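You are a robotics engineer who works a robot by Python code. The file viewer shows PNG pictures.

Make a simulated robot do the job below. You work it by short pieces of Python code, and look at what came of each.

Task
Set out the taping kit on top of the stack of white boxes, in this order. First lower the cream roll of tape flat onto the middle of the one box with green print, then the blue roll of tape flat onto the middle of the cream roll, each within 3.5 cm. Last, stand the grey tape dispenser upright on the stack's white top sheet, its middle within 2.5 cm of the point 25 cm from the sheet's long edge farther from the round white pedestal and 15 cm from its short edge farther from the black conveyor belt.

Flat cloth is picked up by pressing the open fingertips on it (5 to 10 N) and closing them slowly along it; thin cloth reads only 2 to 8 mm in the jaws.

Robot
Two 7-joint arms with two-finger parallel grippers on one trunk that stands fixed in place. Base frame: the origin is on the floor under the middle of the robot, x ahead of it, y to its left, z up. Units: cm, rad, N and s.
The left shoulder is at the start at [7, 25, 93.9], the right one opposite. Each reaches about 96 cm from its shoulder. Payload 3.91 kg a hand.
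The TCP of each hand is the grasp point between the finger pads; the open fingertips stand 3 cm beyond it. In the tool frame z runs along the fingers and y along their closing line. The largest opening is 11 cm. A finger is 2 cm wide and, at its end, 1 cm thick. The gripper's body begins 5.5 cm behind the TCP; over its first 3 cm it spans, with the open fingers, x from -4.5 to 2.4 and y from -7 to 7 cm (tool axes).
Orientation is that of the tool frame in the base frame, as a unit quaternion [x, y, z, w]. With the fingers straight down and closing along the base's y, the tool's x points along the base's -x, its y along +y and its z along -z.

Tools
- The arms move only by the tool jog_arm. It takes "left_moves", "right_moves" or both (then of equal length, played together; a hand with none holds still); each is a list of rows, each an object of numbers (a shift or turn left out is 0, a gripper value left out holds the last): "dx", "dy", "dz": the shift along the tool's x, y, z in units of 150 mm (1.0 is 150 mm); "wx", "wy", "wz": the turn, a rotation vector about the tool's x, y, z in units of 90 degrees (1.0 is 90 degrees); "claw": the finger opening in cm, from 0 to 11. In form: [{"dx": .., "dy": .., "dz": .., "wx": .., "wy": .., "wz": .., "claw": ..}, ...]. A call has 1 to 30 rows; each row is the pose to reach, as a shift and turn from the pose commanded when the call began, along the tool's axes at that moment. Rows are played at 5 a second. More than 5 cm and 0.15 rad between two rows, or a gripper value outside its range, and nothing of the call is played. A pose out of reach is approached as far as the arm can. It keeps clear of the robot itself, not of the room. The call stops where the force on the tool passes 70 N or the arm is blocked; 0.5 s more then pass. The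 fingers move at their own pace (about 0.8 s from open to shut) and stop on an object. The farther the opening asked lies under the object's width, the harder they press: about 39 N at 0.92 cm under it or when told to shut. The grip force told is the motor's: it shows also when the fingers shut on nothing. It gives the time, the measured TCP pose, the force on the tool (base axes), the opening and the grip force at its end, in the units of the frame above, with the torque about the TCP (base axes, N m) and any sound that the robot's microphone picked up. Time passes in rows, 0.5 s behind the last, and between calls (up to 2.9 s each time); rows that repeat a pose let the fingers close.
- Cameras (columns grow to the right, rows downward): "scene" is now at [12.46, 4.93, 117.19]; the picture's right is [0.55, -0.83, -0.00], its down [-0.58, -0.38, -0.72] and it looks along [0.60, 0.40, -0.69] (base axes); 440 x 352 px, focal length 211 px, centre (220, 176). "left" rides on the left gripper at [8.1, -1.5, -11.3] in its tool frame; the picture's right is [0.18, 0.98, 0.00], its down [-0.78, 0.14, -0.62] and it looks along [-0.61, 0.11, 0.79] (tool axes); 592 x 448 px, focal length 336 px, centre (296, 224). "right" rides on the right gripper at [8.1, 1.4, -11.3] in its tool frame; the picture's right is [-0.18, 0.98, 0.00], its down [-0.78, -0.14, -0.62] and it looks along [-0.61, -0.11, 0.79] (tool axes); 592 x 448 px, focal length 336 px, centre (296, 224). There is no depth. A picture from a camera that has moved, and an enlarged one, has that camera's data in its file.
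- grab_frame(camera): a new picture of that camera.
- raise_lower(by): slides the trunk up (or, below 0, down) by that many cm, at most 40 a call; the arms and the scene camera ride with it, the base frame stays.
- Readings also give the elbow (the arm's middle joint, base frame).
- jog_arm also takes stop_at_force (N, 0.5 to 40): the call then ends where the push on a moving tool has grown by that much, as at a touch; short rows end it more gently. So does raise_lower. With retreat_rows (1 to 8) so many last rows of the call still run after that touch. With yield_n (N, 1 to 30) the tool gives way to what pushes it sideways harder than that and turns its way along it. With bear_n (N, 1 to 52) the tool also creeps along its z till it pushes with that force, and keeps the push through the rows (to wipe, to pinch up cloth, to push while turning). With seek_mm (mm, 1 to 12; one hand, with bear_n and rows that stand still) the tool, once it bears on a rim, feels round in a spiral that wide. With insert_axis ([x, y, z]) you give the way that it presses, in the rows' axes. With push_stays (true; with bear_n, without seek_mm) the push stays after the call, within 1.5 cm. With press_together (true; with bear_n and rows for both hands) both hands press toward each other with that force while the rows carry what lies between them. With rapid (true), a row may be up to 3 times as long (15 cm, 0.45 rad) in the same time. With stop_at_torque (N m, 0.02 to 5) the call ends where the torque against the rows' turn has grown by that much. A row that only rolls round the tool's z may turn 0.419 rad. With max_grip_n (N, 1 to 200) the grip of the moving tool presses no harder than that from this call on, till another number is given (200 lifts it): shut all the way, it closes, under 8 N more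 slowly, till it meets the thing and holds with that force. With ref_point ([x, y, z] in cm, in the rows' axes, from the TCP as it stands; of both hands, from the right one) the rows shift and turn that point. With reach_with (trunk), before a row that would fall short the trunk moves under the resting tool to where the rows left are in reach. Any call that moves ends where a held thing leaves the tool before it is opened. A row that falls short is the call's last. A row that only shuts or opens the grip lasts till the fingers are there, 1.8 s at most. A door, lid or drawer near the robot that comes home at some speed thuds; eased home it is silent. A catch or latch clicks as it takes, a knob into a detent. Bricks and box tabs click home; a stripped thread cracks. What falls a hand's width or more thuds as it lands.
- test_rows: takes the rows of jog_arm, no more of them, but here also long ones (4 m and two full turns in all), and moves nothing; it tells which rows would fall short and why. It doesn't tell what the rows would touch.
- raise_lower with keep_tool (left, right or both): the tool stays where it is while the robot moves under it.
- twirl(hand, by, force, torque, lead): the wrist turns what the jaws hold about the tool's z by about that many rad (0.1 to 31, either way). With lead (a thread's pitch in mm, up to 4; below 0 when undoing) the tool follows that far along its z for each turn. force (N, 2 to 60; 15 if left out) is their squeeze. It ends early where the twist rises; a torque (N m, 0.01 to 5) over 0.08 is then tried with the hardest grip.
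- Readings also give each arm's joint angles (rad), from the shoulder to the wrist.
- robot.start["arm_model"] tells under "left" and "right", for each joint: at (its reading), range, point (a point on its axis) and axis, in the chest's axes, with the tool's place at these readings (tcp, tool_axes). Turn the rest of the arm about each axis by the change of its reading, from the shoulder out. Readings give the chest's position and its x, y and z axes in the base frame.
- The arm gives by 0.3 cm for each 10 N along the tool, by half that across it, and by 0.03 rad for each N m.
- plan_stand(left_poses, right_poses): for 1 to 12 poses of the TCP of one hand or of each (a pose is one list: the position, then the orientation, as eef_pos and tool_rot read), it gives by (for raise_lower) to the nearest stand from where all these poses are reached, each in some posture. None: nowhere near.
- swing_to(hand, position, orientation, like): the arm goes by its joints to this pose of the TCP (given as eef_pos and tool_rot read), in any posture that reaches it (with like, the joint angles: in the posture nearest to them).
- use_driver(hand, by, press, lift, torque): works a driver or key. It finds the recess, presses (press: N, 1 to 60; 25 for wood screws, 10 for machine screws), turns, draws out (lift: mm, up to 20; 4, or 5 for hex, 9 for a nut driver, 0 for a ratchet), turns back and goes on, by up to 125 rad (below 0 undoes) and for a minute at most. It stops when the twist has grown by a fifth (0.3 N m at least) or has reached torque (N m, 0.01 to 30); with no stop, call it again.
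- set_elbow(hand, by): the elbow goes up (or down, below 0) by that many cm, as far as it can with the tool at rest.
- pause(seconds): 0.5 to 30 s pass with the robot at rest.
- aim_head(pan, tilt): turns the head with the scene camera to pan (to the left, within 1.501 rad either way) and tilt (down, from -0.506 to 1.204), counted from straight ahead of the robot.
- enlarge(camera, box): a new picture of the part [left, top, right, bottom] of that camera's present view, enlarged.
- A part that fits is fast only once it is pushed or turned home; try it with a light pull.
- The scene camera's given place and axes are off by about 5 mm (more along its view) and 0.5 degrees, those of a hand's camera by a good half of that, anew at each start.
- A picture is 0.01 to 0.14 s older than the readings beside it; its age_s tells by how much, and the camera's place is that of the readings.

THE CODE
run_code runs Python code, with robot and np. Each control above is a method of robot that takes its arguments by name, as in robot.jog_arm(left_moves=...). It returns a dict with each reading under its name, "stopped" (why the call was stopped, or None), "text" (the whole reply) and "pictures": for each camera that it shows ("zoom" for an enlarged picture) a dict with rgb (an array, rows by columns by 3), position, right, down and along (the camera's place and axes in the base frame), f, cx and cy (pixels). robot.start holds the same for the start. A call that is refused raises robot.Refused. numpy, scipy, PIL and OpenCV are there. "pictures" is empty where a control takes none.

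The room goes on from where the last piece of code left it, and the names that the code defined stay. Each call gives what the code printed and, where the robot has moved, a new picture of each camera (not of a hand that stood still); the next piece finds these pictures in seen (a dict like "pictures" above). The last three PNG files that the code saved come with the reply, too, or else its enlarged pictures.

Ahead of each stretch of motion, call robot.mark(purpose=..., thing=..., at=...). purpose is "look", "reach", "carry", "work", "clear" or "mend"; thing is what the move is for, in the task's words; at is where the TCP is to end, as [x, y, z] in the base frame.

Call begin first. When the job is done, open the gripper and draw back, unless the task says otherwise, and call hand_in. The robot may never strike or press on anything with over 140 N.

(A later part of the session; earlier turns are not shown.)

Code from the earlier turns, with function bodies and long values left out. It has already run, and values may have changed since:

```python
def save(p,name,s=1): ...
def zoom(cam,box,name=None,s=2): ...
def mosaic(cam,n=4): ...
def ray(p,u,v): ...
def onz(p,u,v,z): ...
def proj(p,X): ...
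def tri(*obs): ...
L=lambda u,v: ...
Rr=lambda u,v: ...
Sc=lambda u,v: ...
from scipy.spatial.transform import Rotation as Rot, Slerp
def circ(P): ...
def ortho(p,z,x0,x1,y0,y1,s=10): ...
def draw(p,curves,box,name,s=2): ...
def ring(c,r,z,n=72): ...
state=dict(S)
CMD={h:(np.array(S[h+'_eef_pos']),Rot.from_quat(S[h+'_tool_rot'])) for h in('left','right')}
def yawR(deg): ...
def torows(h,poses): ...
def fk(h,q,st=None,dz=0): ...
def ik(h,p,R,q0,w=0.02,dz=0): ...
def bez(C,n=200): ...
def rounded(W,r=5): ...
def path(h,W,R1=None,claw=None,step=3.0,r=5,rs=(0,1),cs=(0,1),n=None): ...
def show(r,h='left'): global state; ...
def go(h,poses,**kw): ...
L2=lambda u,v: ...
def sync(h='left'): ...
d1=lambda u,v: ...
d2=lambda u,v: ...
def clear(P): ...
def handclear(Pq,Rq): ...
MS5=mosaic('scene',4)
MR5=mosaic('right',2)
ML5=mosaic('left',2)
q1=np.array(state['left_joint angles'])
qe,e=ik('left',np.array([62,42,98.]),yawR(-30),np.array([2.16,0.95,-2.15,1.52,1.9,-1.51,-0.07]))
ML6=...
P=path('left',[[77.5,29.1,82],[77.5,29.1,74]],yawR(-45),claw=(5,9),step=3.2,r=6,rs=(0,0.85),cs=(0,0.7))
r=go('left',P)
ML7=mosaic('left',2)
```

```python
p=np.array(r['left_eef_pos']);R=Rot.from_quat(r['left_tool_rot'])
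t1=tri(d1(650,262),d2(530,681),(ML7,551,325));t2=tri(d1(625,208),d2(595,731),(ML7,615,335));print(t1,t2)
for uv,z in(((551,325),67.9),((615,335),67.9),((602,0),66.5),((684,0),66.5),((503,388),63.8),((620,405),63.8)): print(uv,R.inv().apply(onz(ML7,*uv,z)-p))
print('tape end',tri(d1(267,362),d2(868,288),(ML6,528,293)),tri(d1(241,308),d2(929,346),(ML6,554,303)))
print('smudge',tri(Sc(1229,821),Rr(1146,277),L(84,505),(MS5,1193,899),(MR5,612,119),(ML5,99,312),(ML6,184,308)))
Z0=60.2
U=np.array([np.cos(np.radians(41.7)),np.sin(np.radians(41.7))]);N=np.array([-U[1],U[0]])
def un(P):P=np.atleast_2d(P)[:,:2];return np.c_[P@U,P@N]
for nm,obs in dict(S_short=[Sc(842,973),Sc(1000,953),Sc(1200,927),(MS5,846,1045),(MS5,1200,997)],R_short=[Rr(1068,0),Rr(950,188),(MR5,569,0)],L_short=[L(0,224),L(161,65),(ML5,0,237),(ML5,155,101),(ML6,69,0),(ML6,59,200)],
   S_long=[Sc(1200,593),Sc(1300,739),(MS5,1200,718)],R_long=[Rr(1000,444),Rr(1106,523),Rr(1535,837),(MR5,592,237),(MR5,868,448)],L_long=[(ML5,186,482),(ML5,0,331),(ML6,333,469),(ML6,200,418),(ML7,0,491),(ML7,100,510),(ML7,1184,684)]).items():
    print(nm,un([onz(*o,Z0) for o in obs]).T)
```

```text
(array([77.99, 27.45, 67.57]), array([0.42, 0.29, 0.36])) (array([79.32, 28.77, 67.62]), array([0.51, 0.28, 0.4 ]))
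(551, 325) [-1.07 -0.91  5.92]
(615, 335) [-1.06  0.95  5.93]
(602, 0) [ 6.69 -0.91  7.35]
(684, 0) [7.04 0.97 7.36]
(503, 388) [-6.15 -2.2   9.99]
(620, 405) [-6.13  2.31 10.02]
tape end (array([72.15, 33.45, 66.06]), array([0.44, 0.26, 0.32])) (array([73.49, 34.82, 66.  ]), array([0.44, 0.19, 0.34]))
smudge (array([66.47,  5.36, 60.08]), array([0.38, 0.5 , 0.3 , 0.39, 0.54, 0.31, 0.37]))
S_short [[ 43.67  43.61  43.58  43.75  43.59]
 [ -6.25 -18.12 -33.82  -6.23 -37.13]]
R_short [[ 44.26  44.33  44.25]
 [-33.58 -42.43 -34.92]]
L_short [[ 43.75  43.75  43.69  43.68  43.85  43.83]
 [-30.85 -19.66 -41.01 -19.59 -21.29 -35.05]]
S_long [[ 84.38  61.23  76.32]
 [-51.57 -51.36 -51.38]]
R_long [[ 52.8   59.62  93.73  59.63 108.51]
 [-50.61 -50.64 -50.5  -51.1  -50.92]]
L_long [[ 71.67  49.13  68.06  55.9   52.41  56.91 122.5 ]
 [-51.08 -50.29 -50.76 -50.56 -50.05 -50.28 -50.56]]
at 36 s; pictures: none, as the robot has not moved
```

```python
TG=58.85*U-25.6*N;print(TG)
P=path('left',[[77.65,28.95,63.9]],yawR(-45),step=2.0)
P+=[(P[-1][0],P[-1][1],0.0)]
r=go('left',P);sync()
print(clear(fk('left',r['left_joint angles'])[0]))
Zd=zoom('scene',[225,150,285,198],'z.png',2)
```

```text
[60.97 20.03]
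t 39.1 stopped None
  eef_pos [77.82, 28.94, 63.91]
  tool_rot [0.38, 0.925, 0.001, -0.002]
  contact_force [-2.2, -1.2, -0.2]
  torque [0.08, -0.02, 0.01]
  grip_width 5.82
  finger_force 39.1
  joint angles [1.4, 0.34, -2.021, 0.667, 1.876, -1.134, -0.485]
  elbow [44.55, 36.67, 98.6]
 chest [0.48, 0.18, 105.9] ["left joints allow a turn about the tool's z of: [2.443, -3.491]"]
(np.float64(12.4), np.float64(12.1))
at 39 s; pictures: scene, left, z.png
```

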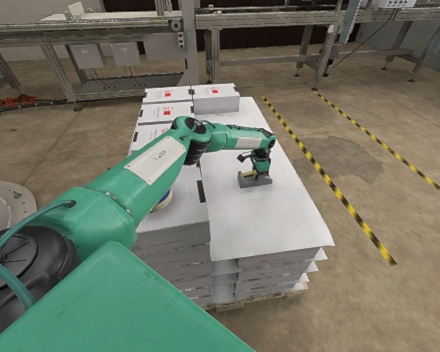

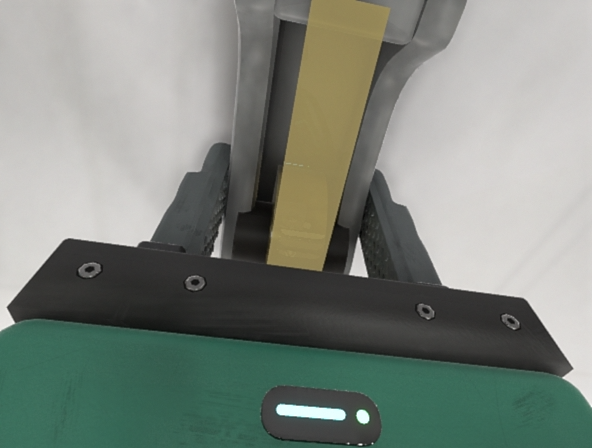

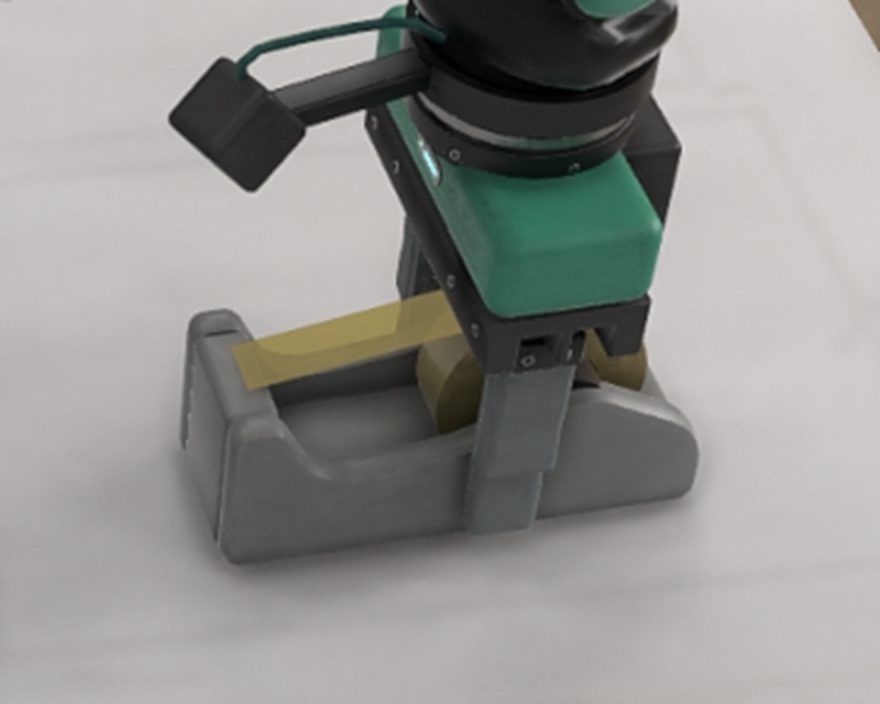

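```python
q=np.array(state['left_joint angles']);pp=fk('left',q)[0][-1]
for p in([77.5,29,68.5],[61.4,19.6,68.5],[61.4,19.6,65.5],[61.4,19.6,63.8]):
    for s in np.linspace(0,1,8)[1:]: q,e=ik('left',pp+(np.array(p)-pp)*s,yawR(-45),q)
    pp=np.array(p,float);Pq=fk('left',q)[0];print(p,q,Pq[3],clear(Pq))
assert min(clear(Pq))>8.5
robot.mark(purpose='carry',thing='grey tape dispenser',at=[61.4,19.6,63.8])
P=path('left',[[77.5,28.8,68.5],[61.4,19.6,68.5],[61.4,19.6,66]],yawR(-45),step=2.2,r=4)
r=go('left',P);sync()
print(clear(fk('left',r['left_joint angles'])[0]))
Zd=zoom('scene',[210,165,300,237],'z.png',2)
MR8=mosaic('right',2);save(MR8,'MR8.png')
```

```text
[77.5, 29, 68.5] [ 1.48  0.39 -2.02  0.78  1.87 -1.17 -0.44] [ 44.57  38.67 101.46] (np.float64(14.6), np.float64(14.6))
[61.4, 19.6, 68.5] [ 1.63  0.55 -2.15  1.56  1.63 -1.02  0.19] [ 42.09  44.63 106.82] (np.float64(16.1), np.float64(14.5))
[61.4, 19.6, 65.5] [ 1.58  0.53 -2.17  1.52  1.61 -0.98  0.19] [ 42.47  43.93 105.06] (np.float64(14.6), np.float64(12.6))
[61.4, 19.6, 63.8] [ 1.55  0.52 -2.17  1.5   1.6  -0.96  0.19] [ 42.66  43.5  104.02] (np.float64(13.8), np.float64(11.5))
t 43.1 stopped None
  eef_pos [61.28, 19.56, 66.14]
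  tool_rot [0.38, 0.925, 0.0, -0.002]
  contact_force [0.5, 0.3, -6.7]
  torque [-0.04, -0.04, 0.01]
  grip_width 5.82
  finger_force 39.3
  joint angles [1.606, 0.534, -2.183, 1.548, 1.616, -0.979, 0.209]
  elbow [42.29, 43.99, 105.98]
 chest [0.41, 0.12, 105.99] ["left joints allow a turn about the tool's z of: [3.142, -2.793]"]
(np.float64(15.3), np.float64(13.3))
right 671.3 592.0 448.0 448 592
right 671.3 0.0 0.0 448 592
at 43 s; pictures: scene, left, z.png, MR8.png
```

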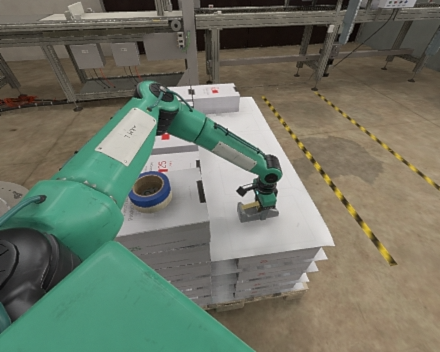

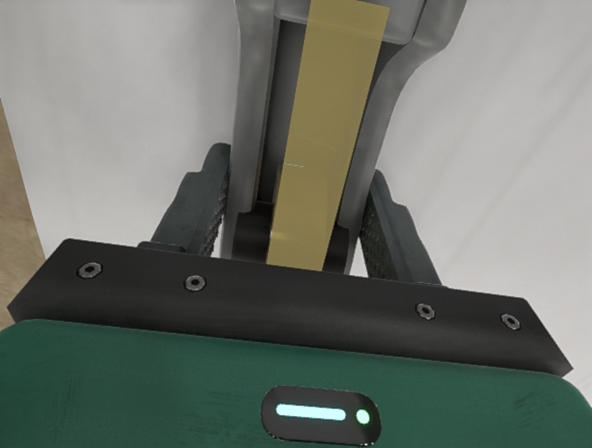

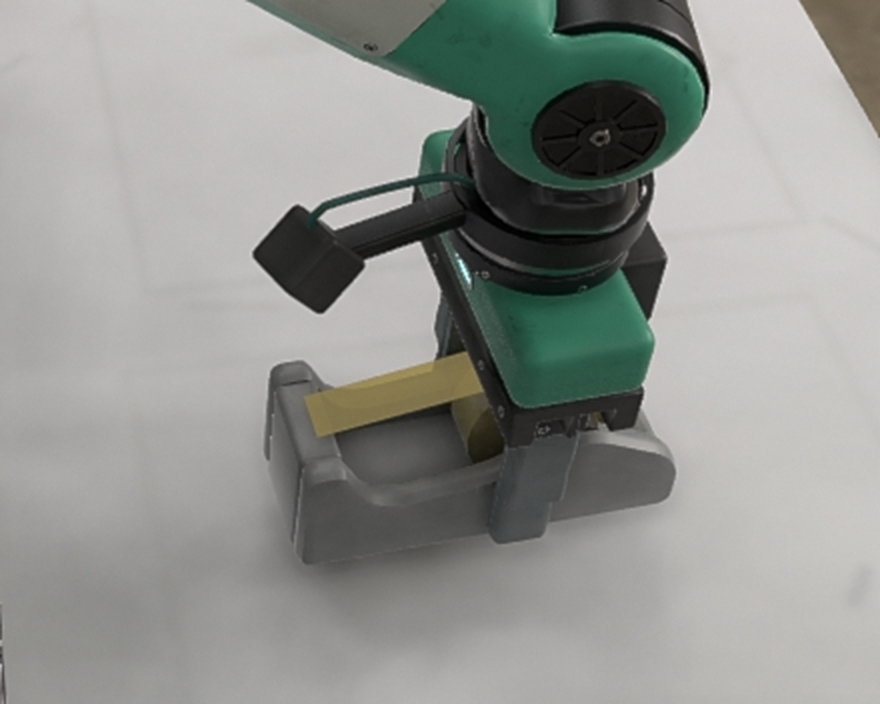

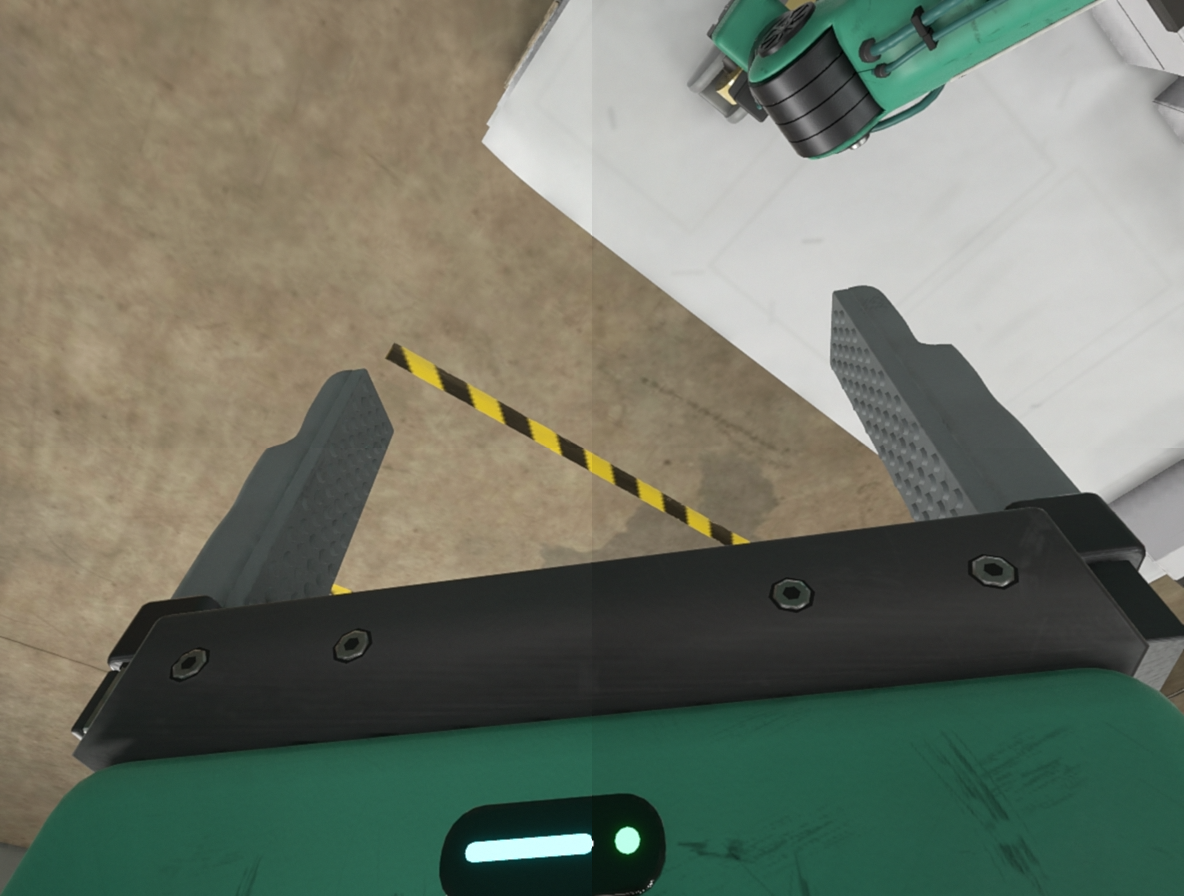

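```python
print(un([onz(seen['left'],*uv,60.1) for uv in((0,97),(44,258))]))
p=CMD['left'][0]
P=[(np.array([61.35,19.58,p[2]-d]),yawR(-45),None) for d in(0.5,1.0,1.4,1.75,2.0,2.2,2.4,2.6,2.8,3.0,3.2)]
r=go('left',P,stop_at_force=7)
Zd=zoom('scene',[210,170,300,242],'z.png',2)
```

```text
[[ 43.78 -26.97]
 [ 43.63 -38.43]]
t 45.4 stopped stopped in row 8 (left hand): the force on the tool changed by as much as was asked; the commanded pose now lies on the row's line, as far along as the tool got
  eef_pos [61.19, 19.88, 63.99]
  tool_rot [0.38, 0.925, 0.0, -0.003]
  contact_force [-0.1, -0.6, -4.7]
  torque [0.01, 0.04, -0.01]
  grip_width 5.82
  finger_force 38.7
  joint angles [1.564, 0.527, -2.182, 1.517, 1.599, -0.962, 0.204]
  elbow [42.12, 43.97, 104.46]
 chest [0.39, 0.12, 105.98] ["left joints allow a turn about the tool's z of: [3.142, -2.793]", "stopped in row 8 (left hand): the force on the tool changed by as much as was asked; the commanded pose now lies on the row's line, as far along as the tool got"]
at 45 s; pictures: scene, left, z.png
```

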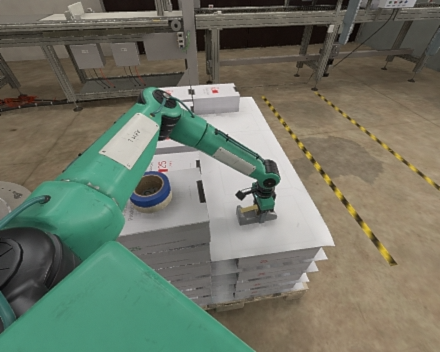

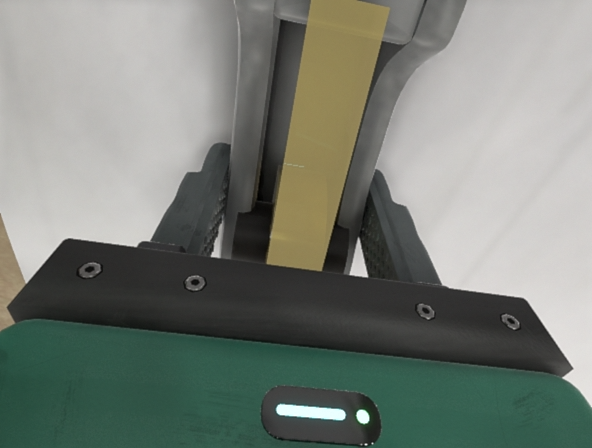

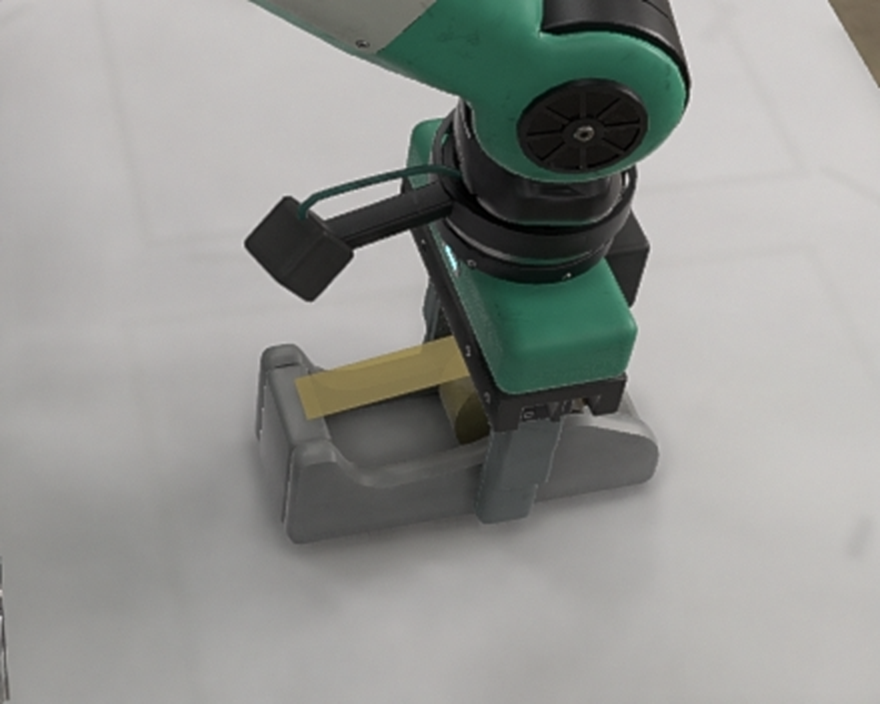

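```python
p,R=CMD['left']
robot.mark(purpose='clear',thing='grey tape dispenser',at=[60,23,88])
P=[(p-[0,0,0.1],R,9.5)]+path('left',[[61.2,19.9,74],[60,23,88]],step=3.2,r=4)
r=go('left',P);sync()
MS9=mosaic('scene',4);ML9=mosaic('left',2);MR9=mosaic('right',2)
save(ML9,'ML9.png');save(MR9,'MR9.png');save(MS9,'MS9.png')
```

```text
t 48.1 stopped None
  eef_pos [60.08, 22.67, 88.08]
  tool_rot [0.38, 0.925, 0.0, -0.003]
  contact_force [0.2, 0.2, 0.3]
  torque [-0.03, 0.02, -0.01]
  grip_width 9.46
  finger_force 0.1
  joint angles [1.957, 0.716, -2.066, 1.744, 1.822, -1.3, 0.14]
  elbow [36.59, 49.96, 116.86]
 chest [0.51, 0.12, 105.87] ["left joints allow a turn about the tool's z of: [3.142, -2.967]"]
scene 842.7 880.0 704.0 352 440
scene 842.7 440.0 352.0 352 440
left 671.3 592.0 448.0 448 592
left 671.3 0.0 0.0 448 592
right 671.3 592.0 448.0 448 592
right 671.3 0.0 0.0 448 592
at 48 s; pictures: scene, left, ML9.png, MR9.png, MS9.png
```

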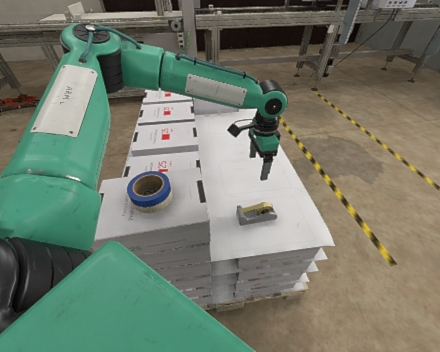

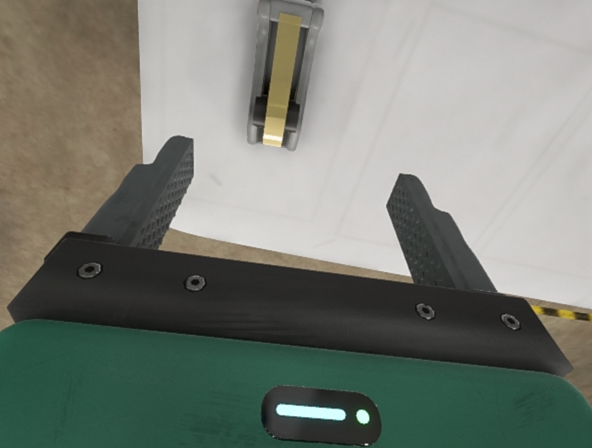

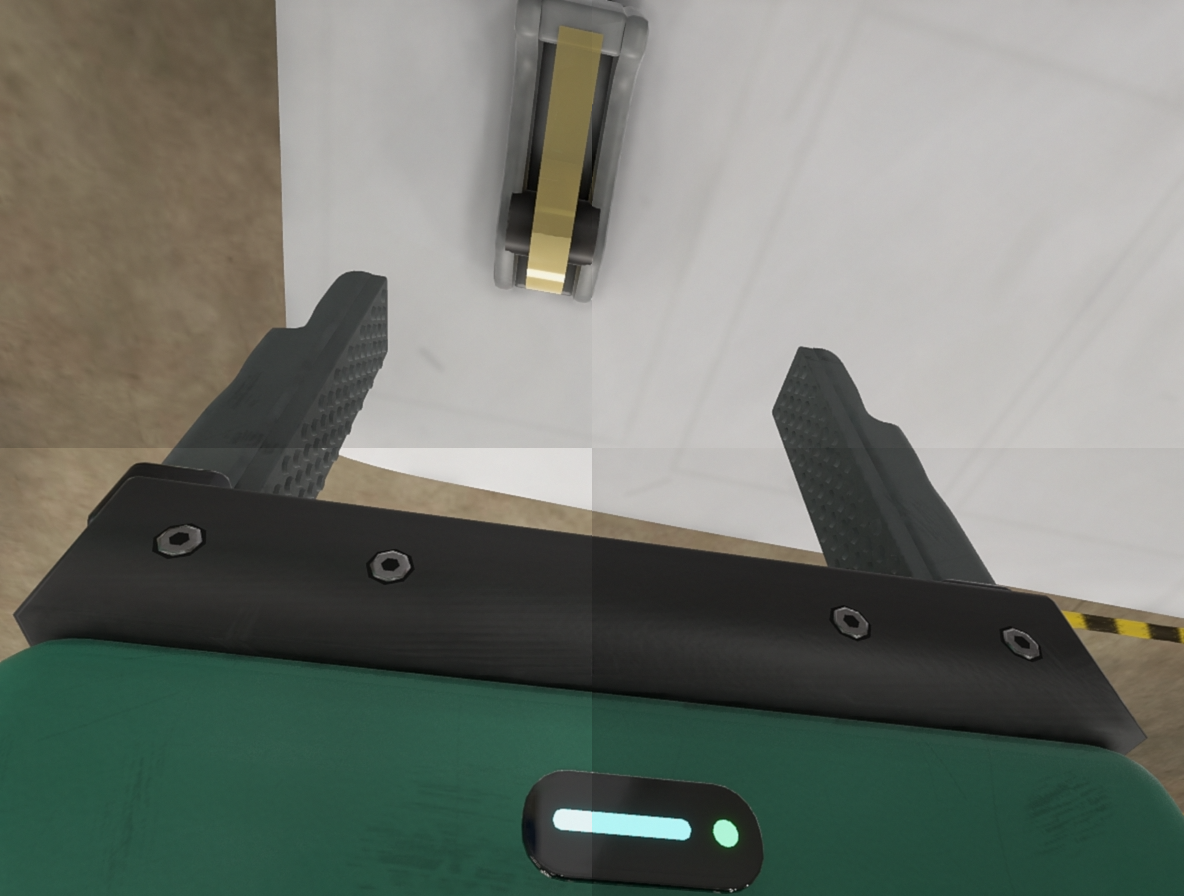

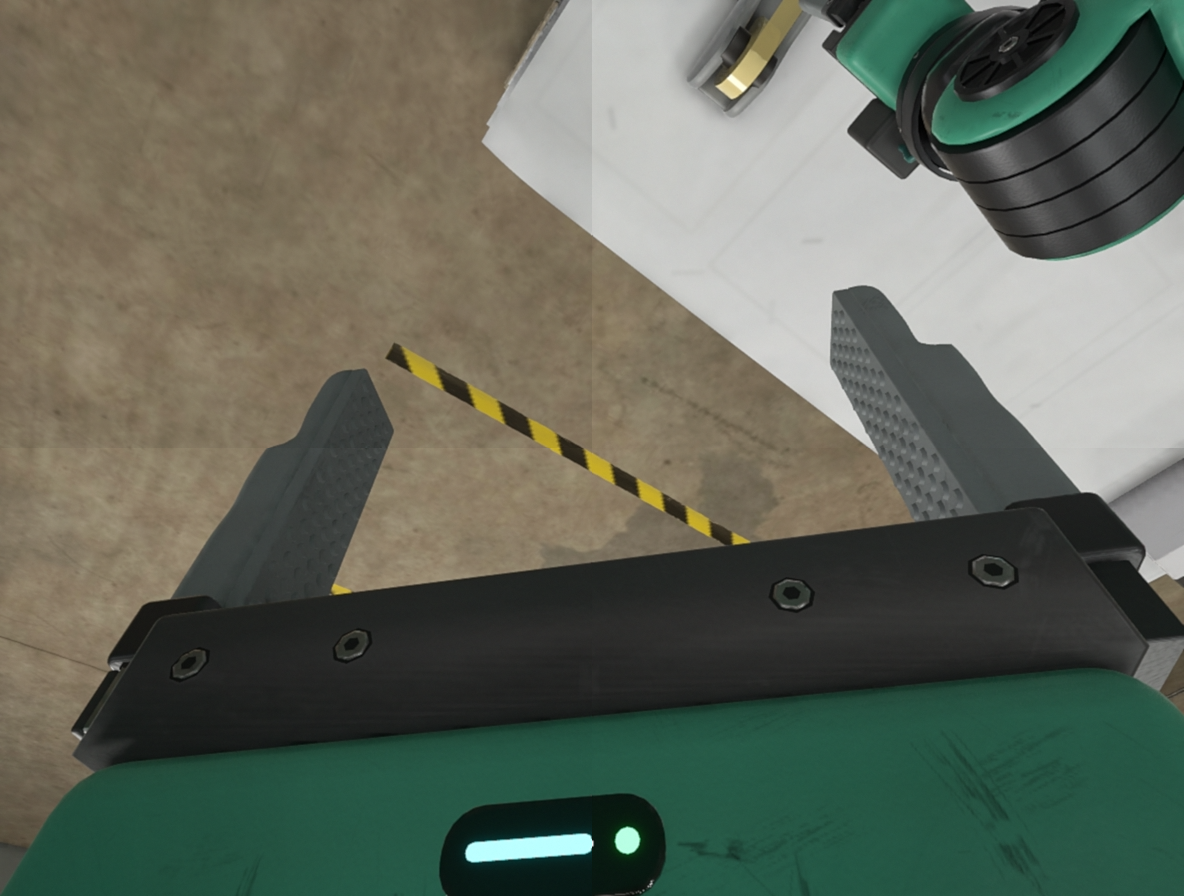

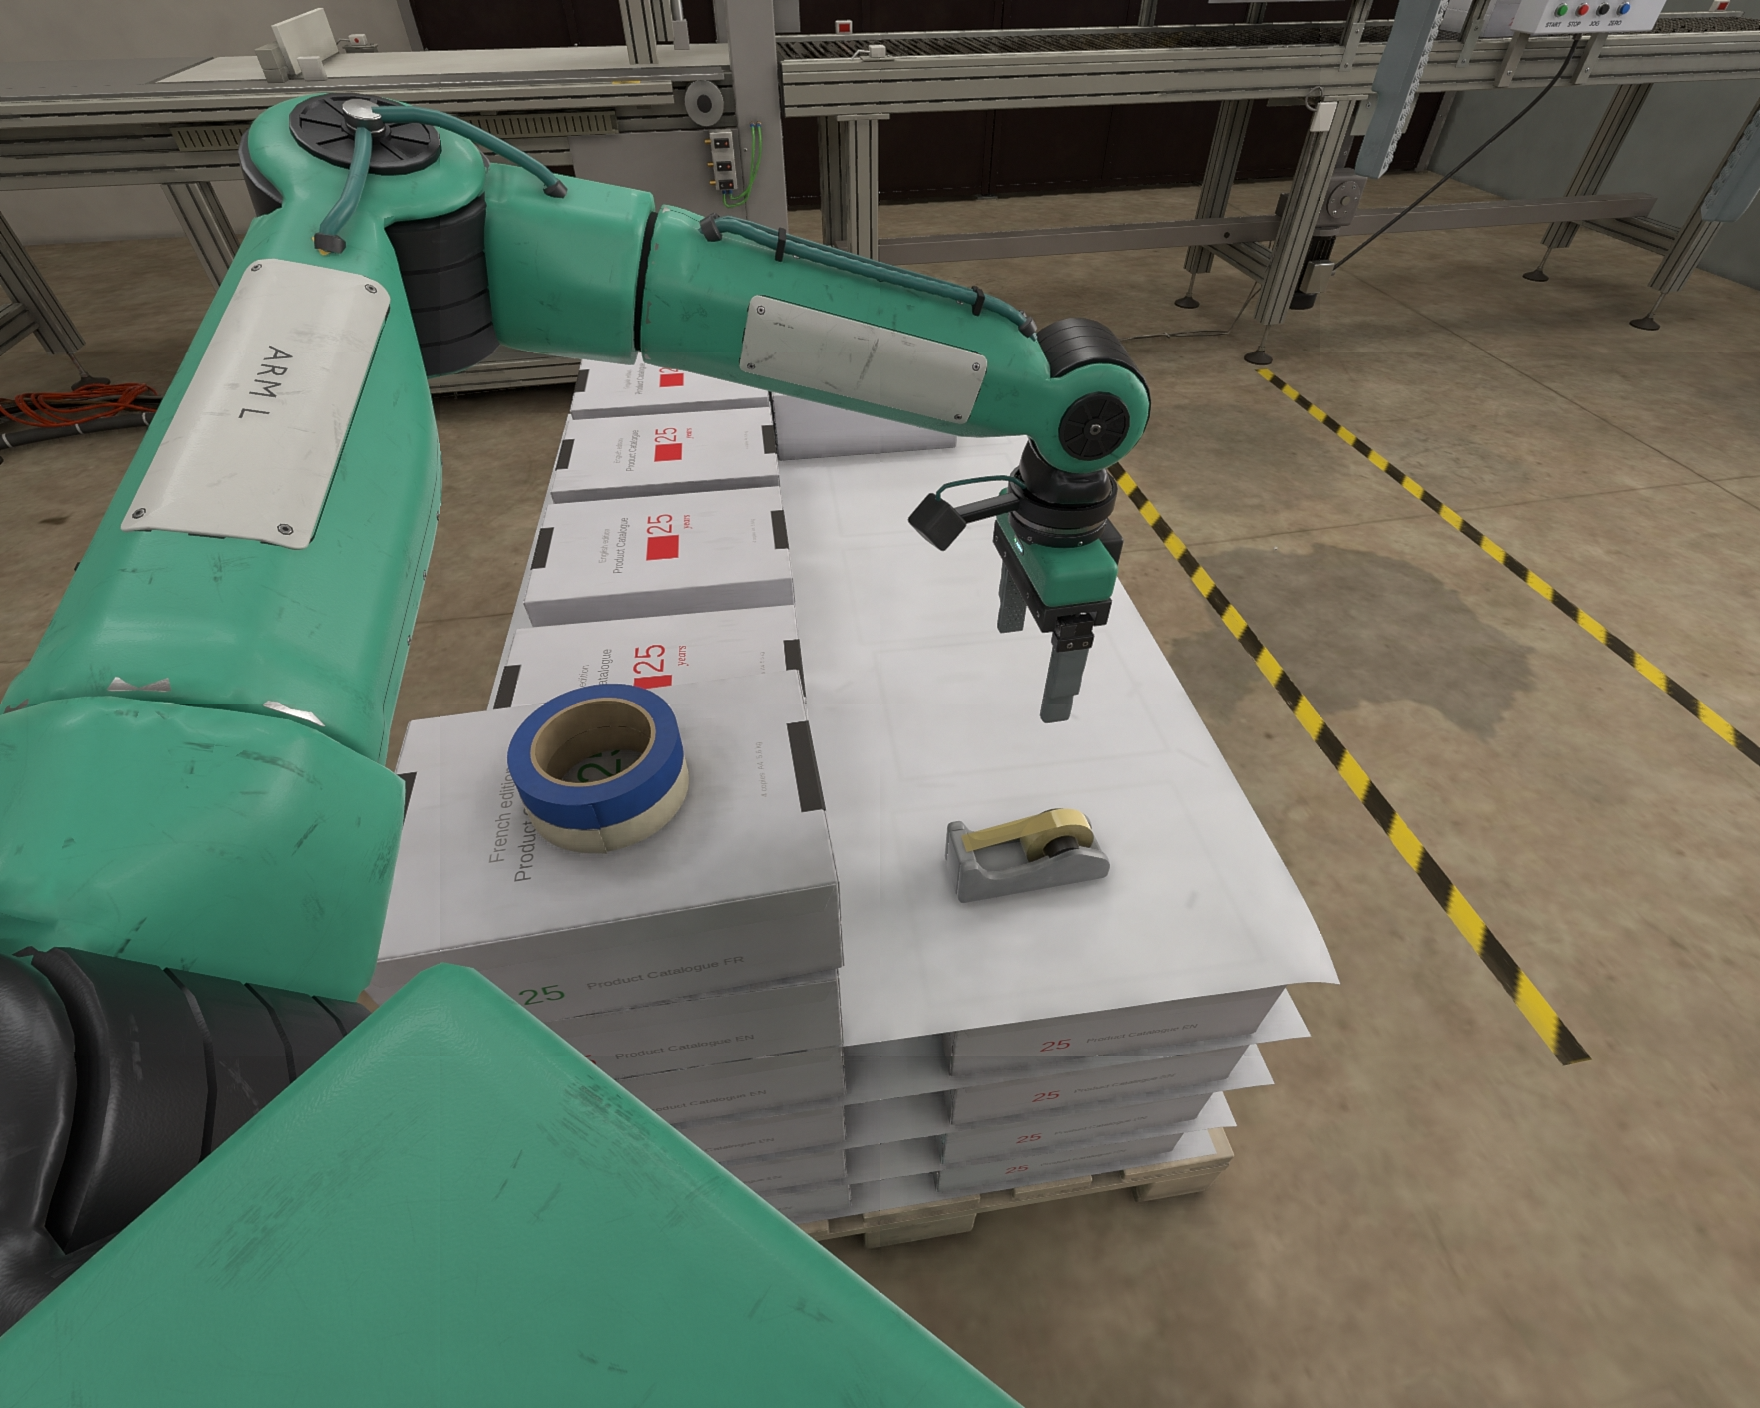

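```python
e=np.array([onz(MS9,*p,60.15) for p in[(960,902),(1108,878)]]);m=e.mean(0)[:2]+2.6*np.array([.707,.707])
se=un([onz(MS9,*p,60.15) for p in[(845,1045),(1200,997)]])[:,0].mean();le=un([onz(MS9,*p,60.15) for p in[(1200,718)]])[:,1].mean()
print('scene: from short, long',un(m)[0]-[se,le])
f=onz(ML9,583,3,65.5);b=onz(ML9,543,295,63.0);m=(f+b)/2
se=un([onz(ML9,*p,60.15) for p in[(276,0),(285,300)]])[:,0].mean();le=un([onz(ML9,*p,60.15) for p in[(592,509),(820,552)]])[:,1].mean()
print('left: from short, long',un(m)[0]-[se,le],np.linalg.norm((f-b)[:2]))
g=np.array([onz(MS5,*p,82.7) for p in[(411,720),(800,670),(838,881),(344,962)]]).mean(0)
print('box middle',g,'blue',circ([onz(MS9,*p,87.6) for p in[(507,760),(677,727),(605,684),(570,805)]]))
```

```text
scene: from short, long [15.16 25.58]
left: from short, long [15.08 25.74] 14.61479400926634
box middle [34.44 43.01 82.7 ] blue (array([35.06, 43.25]), np.float64(5.667665093751758), np.float64(0.0354311852738769))
at 48 s; pictures: none, as the robot has not moved
```

Request:
hand_in()

```text
Handed in.
```

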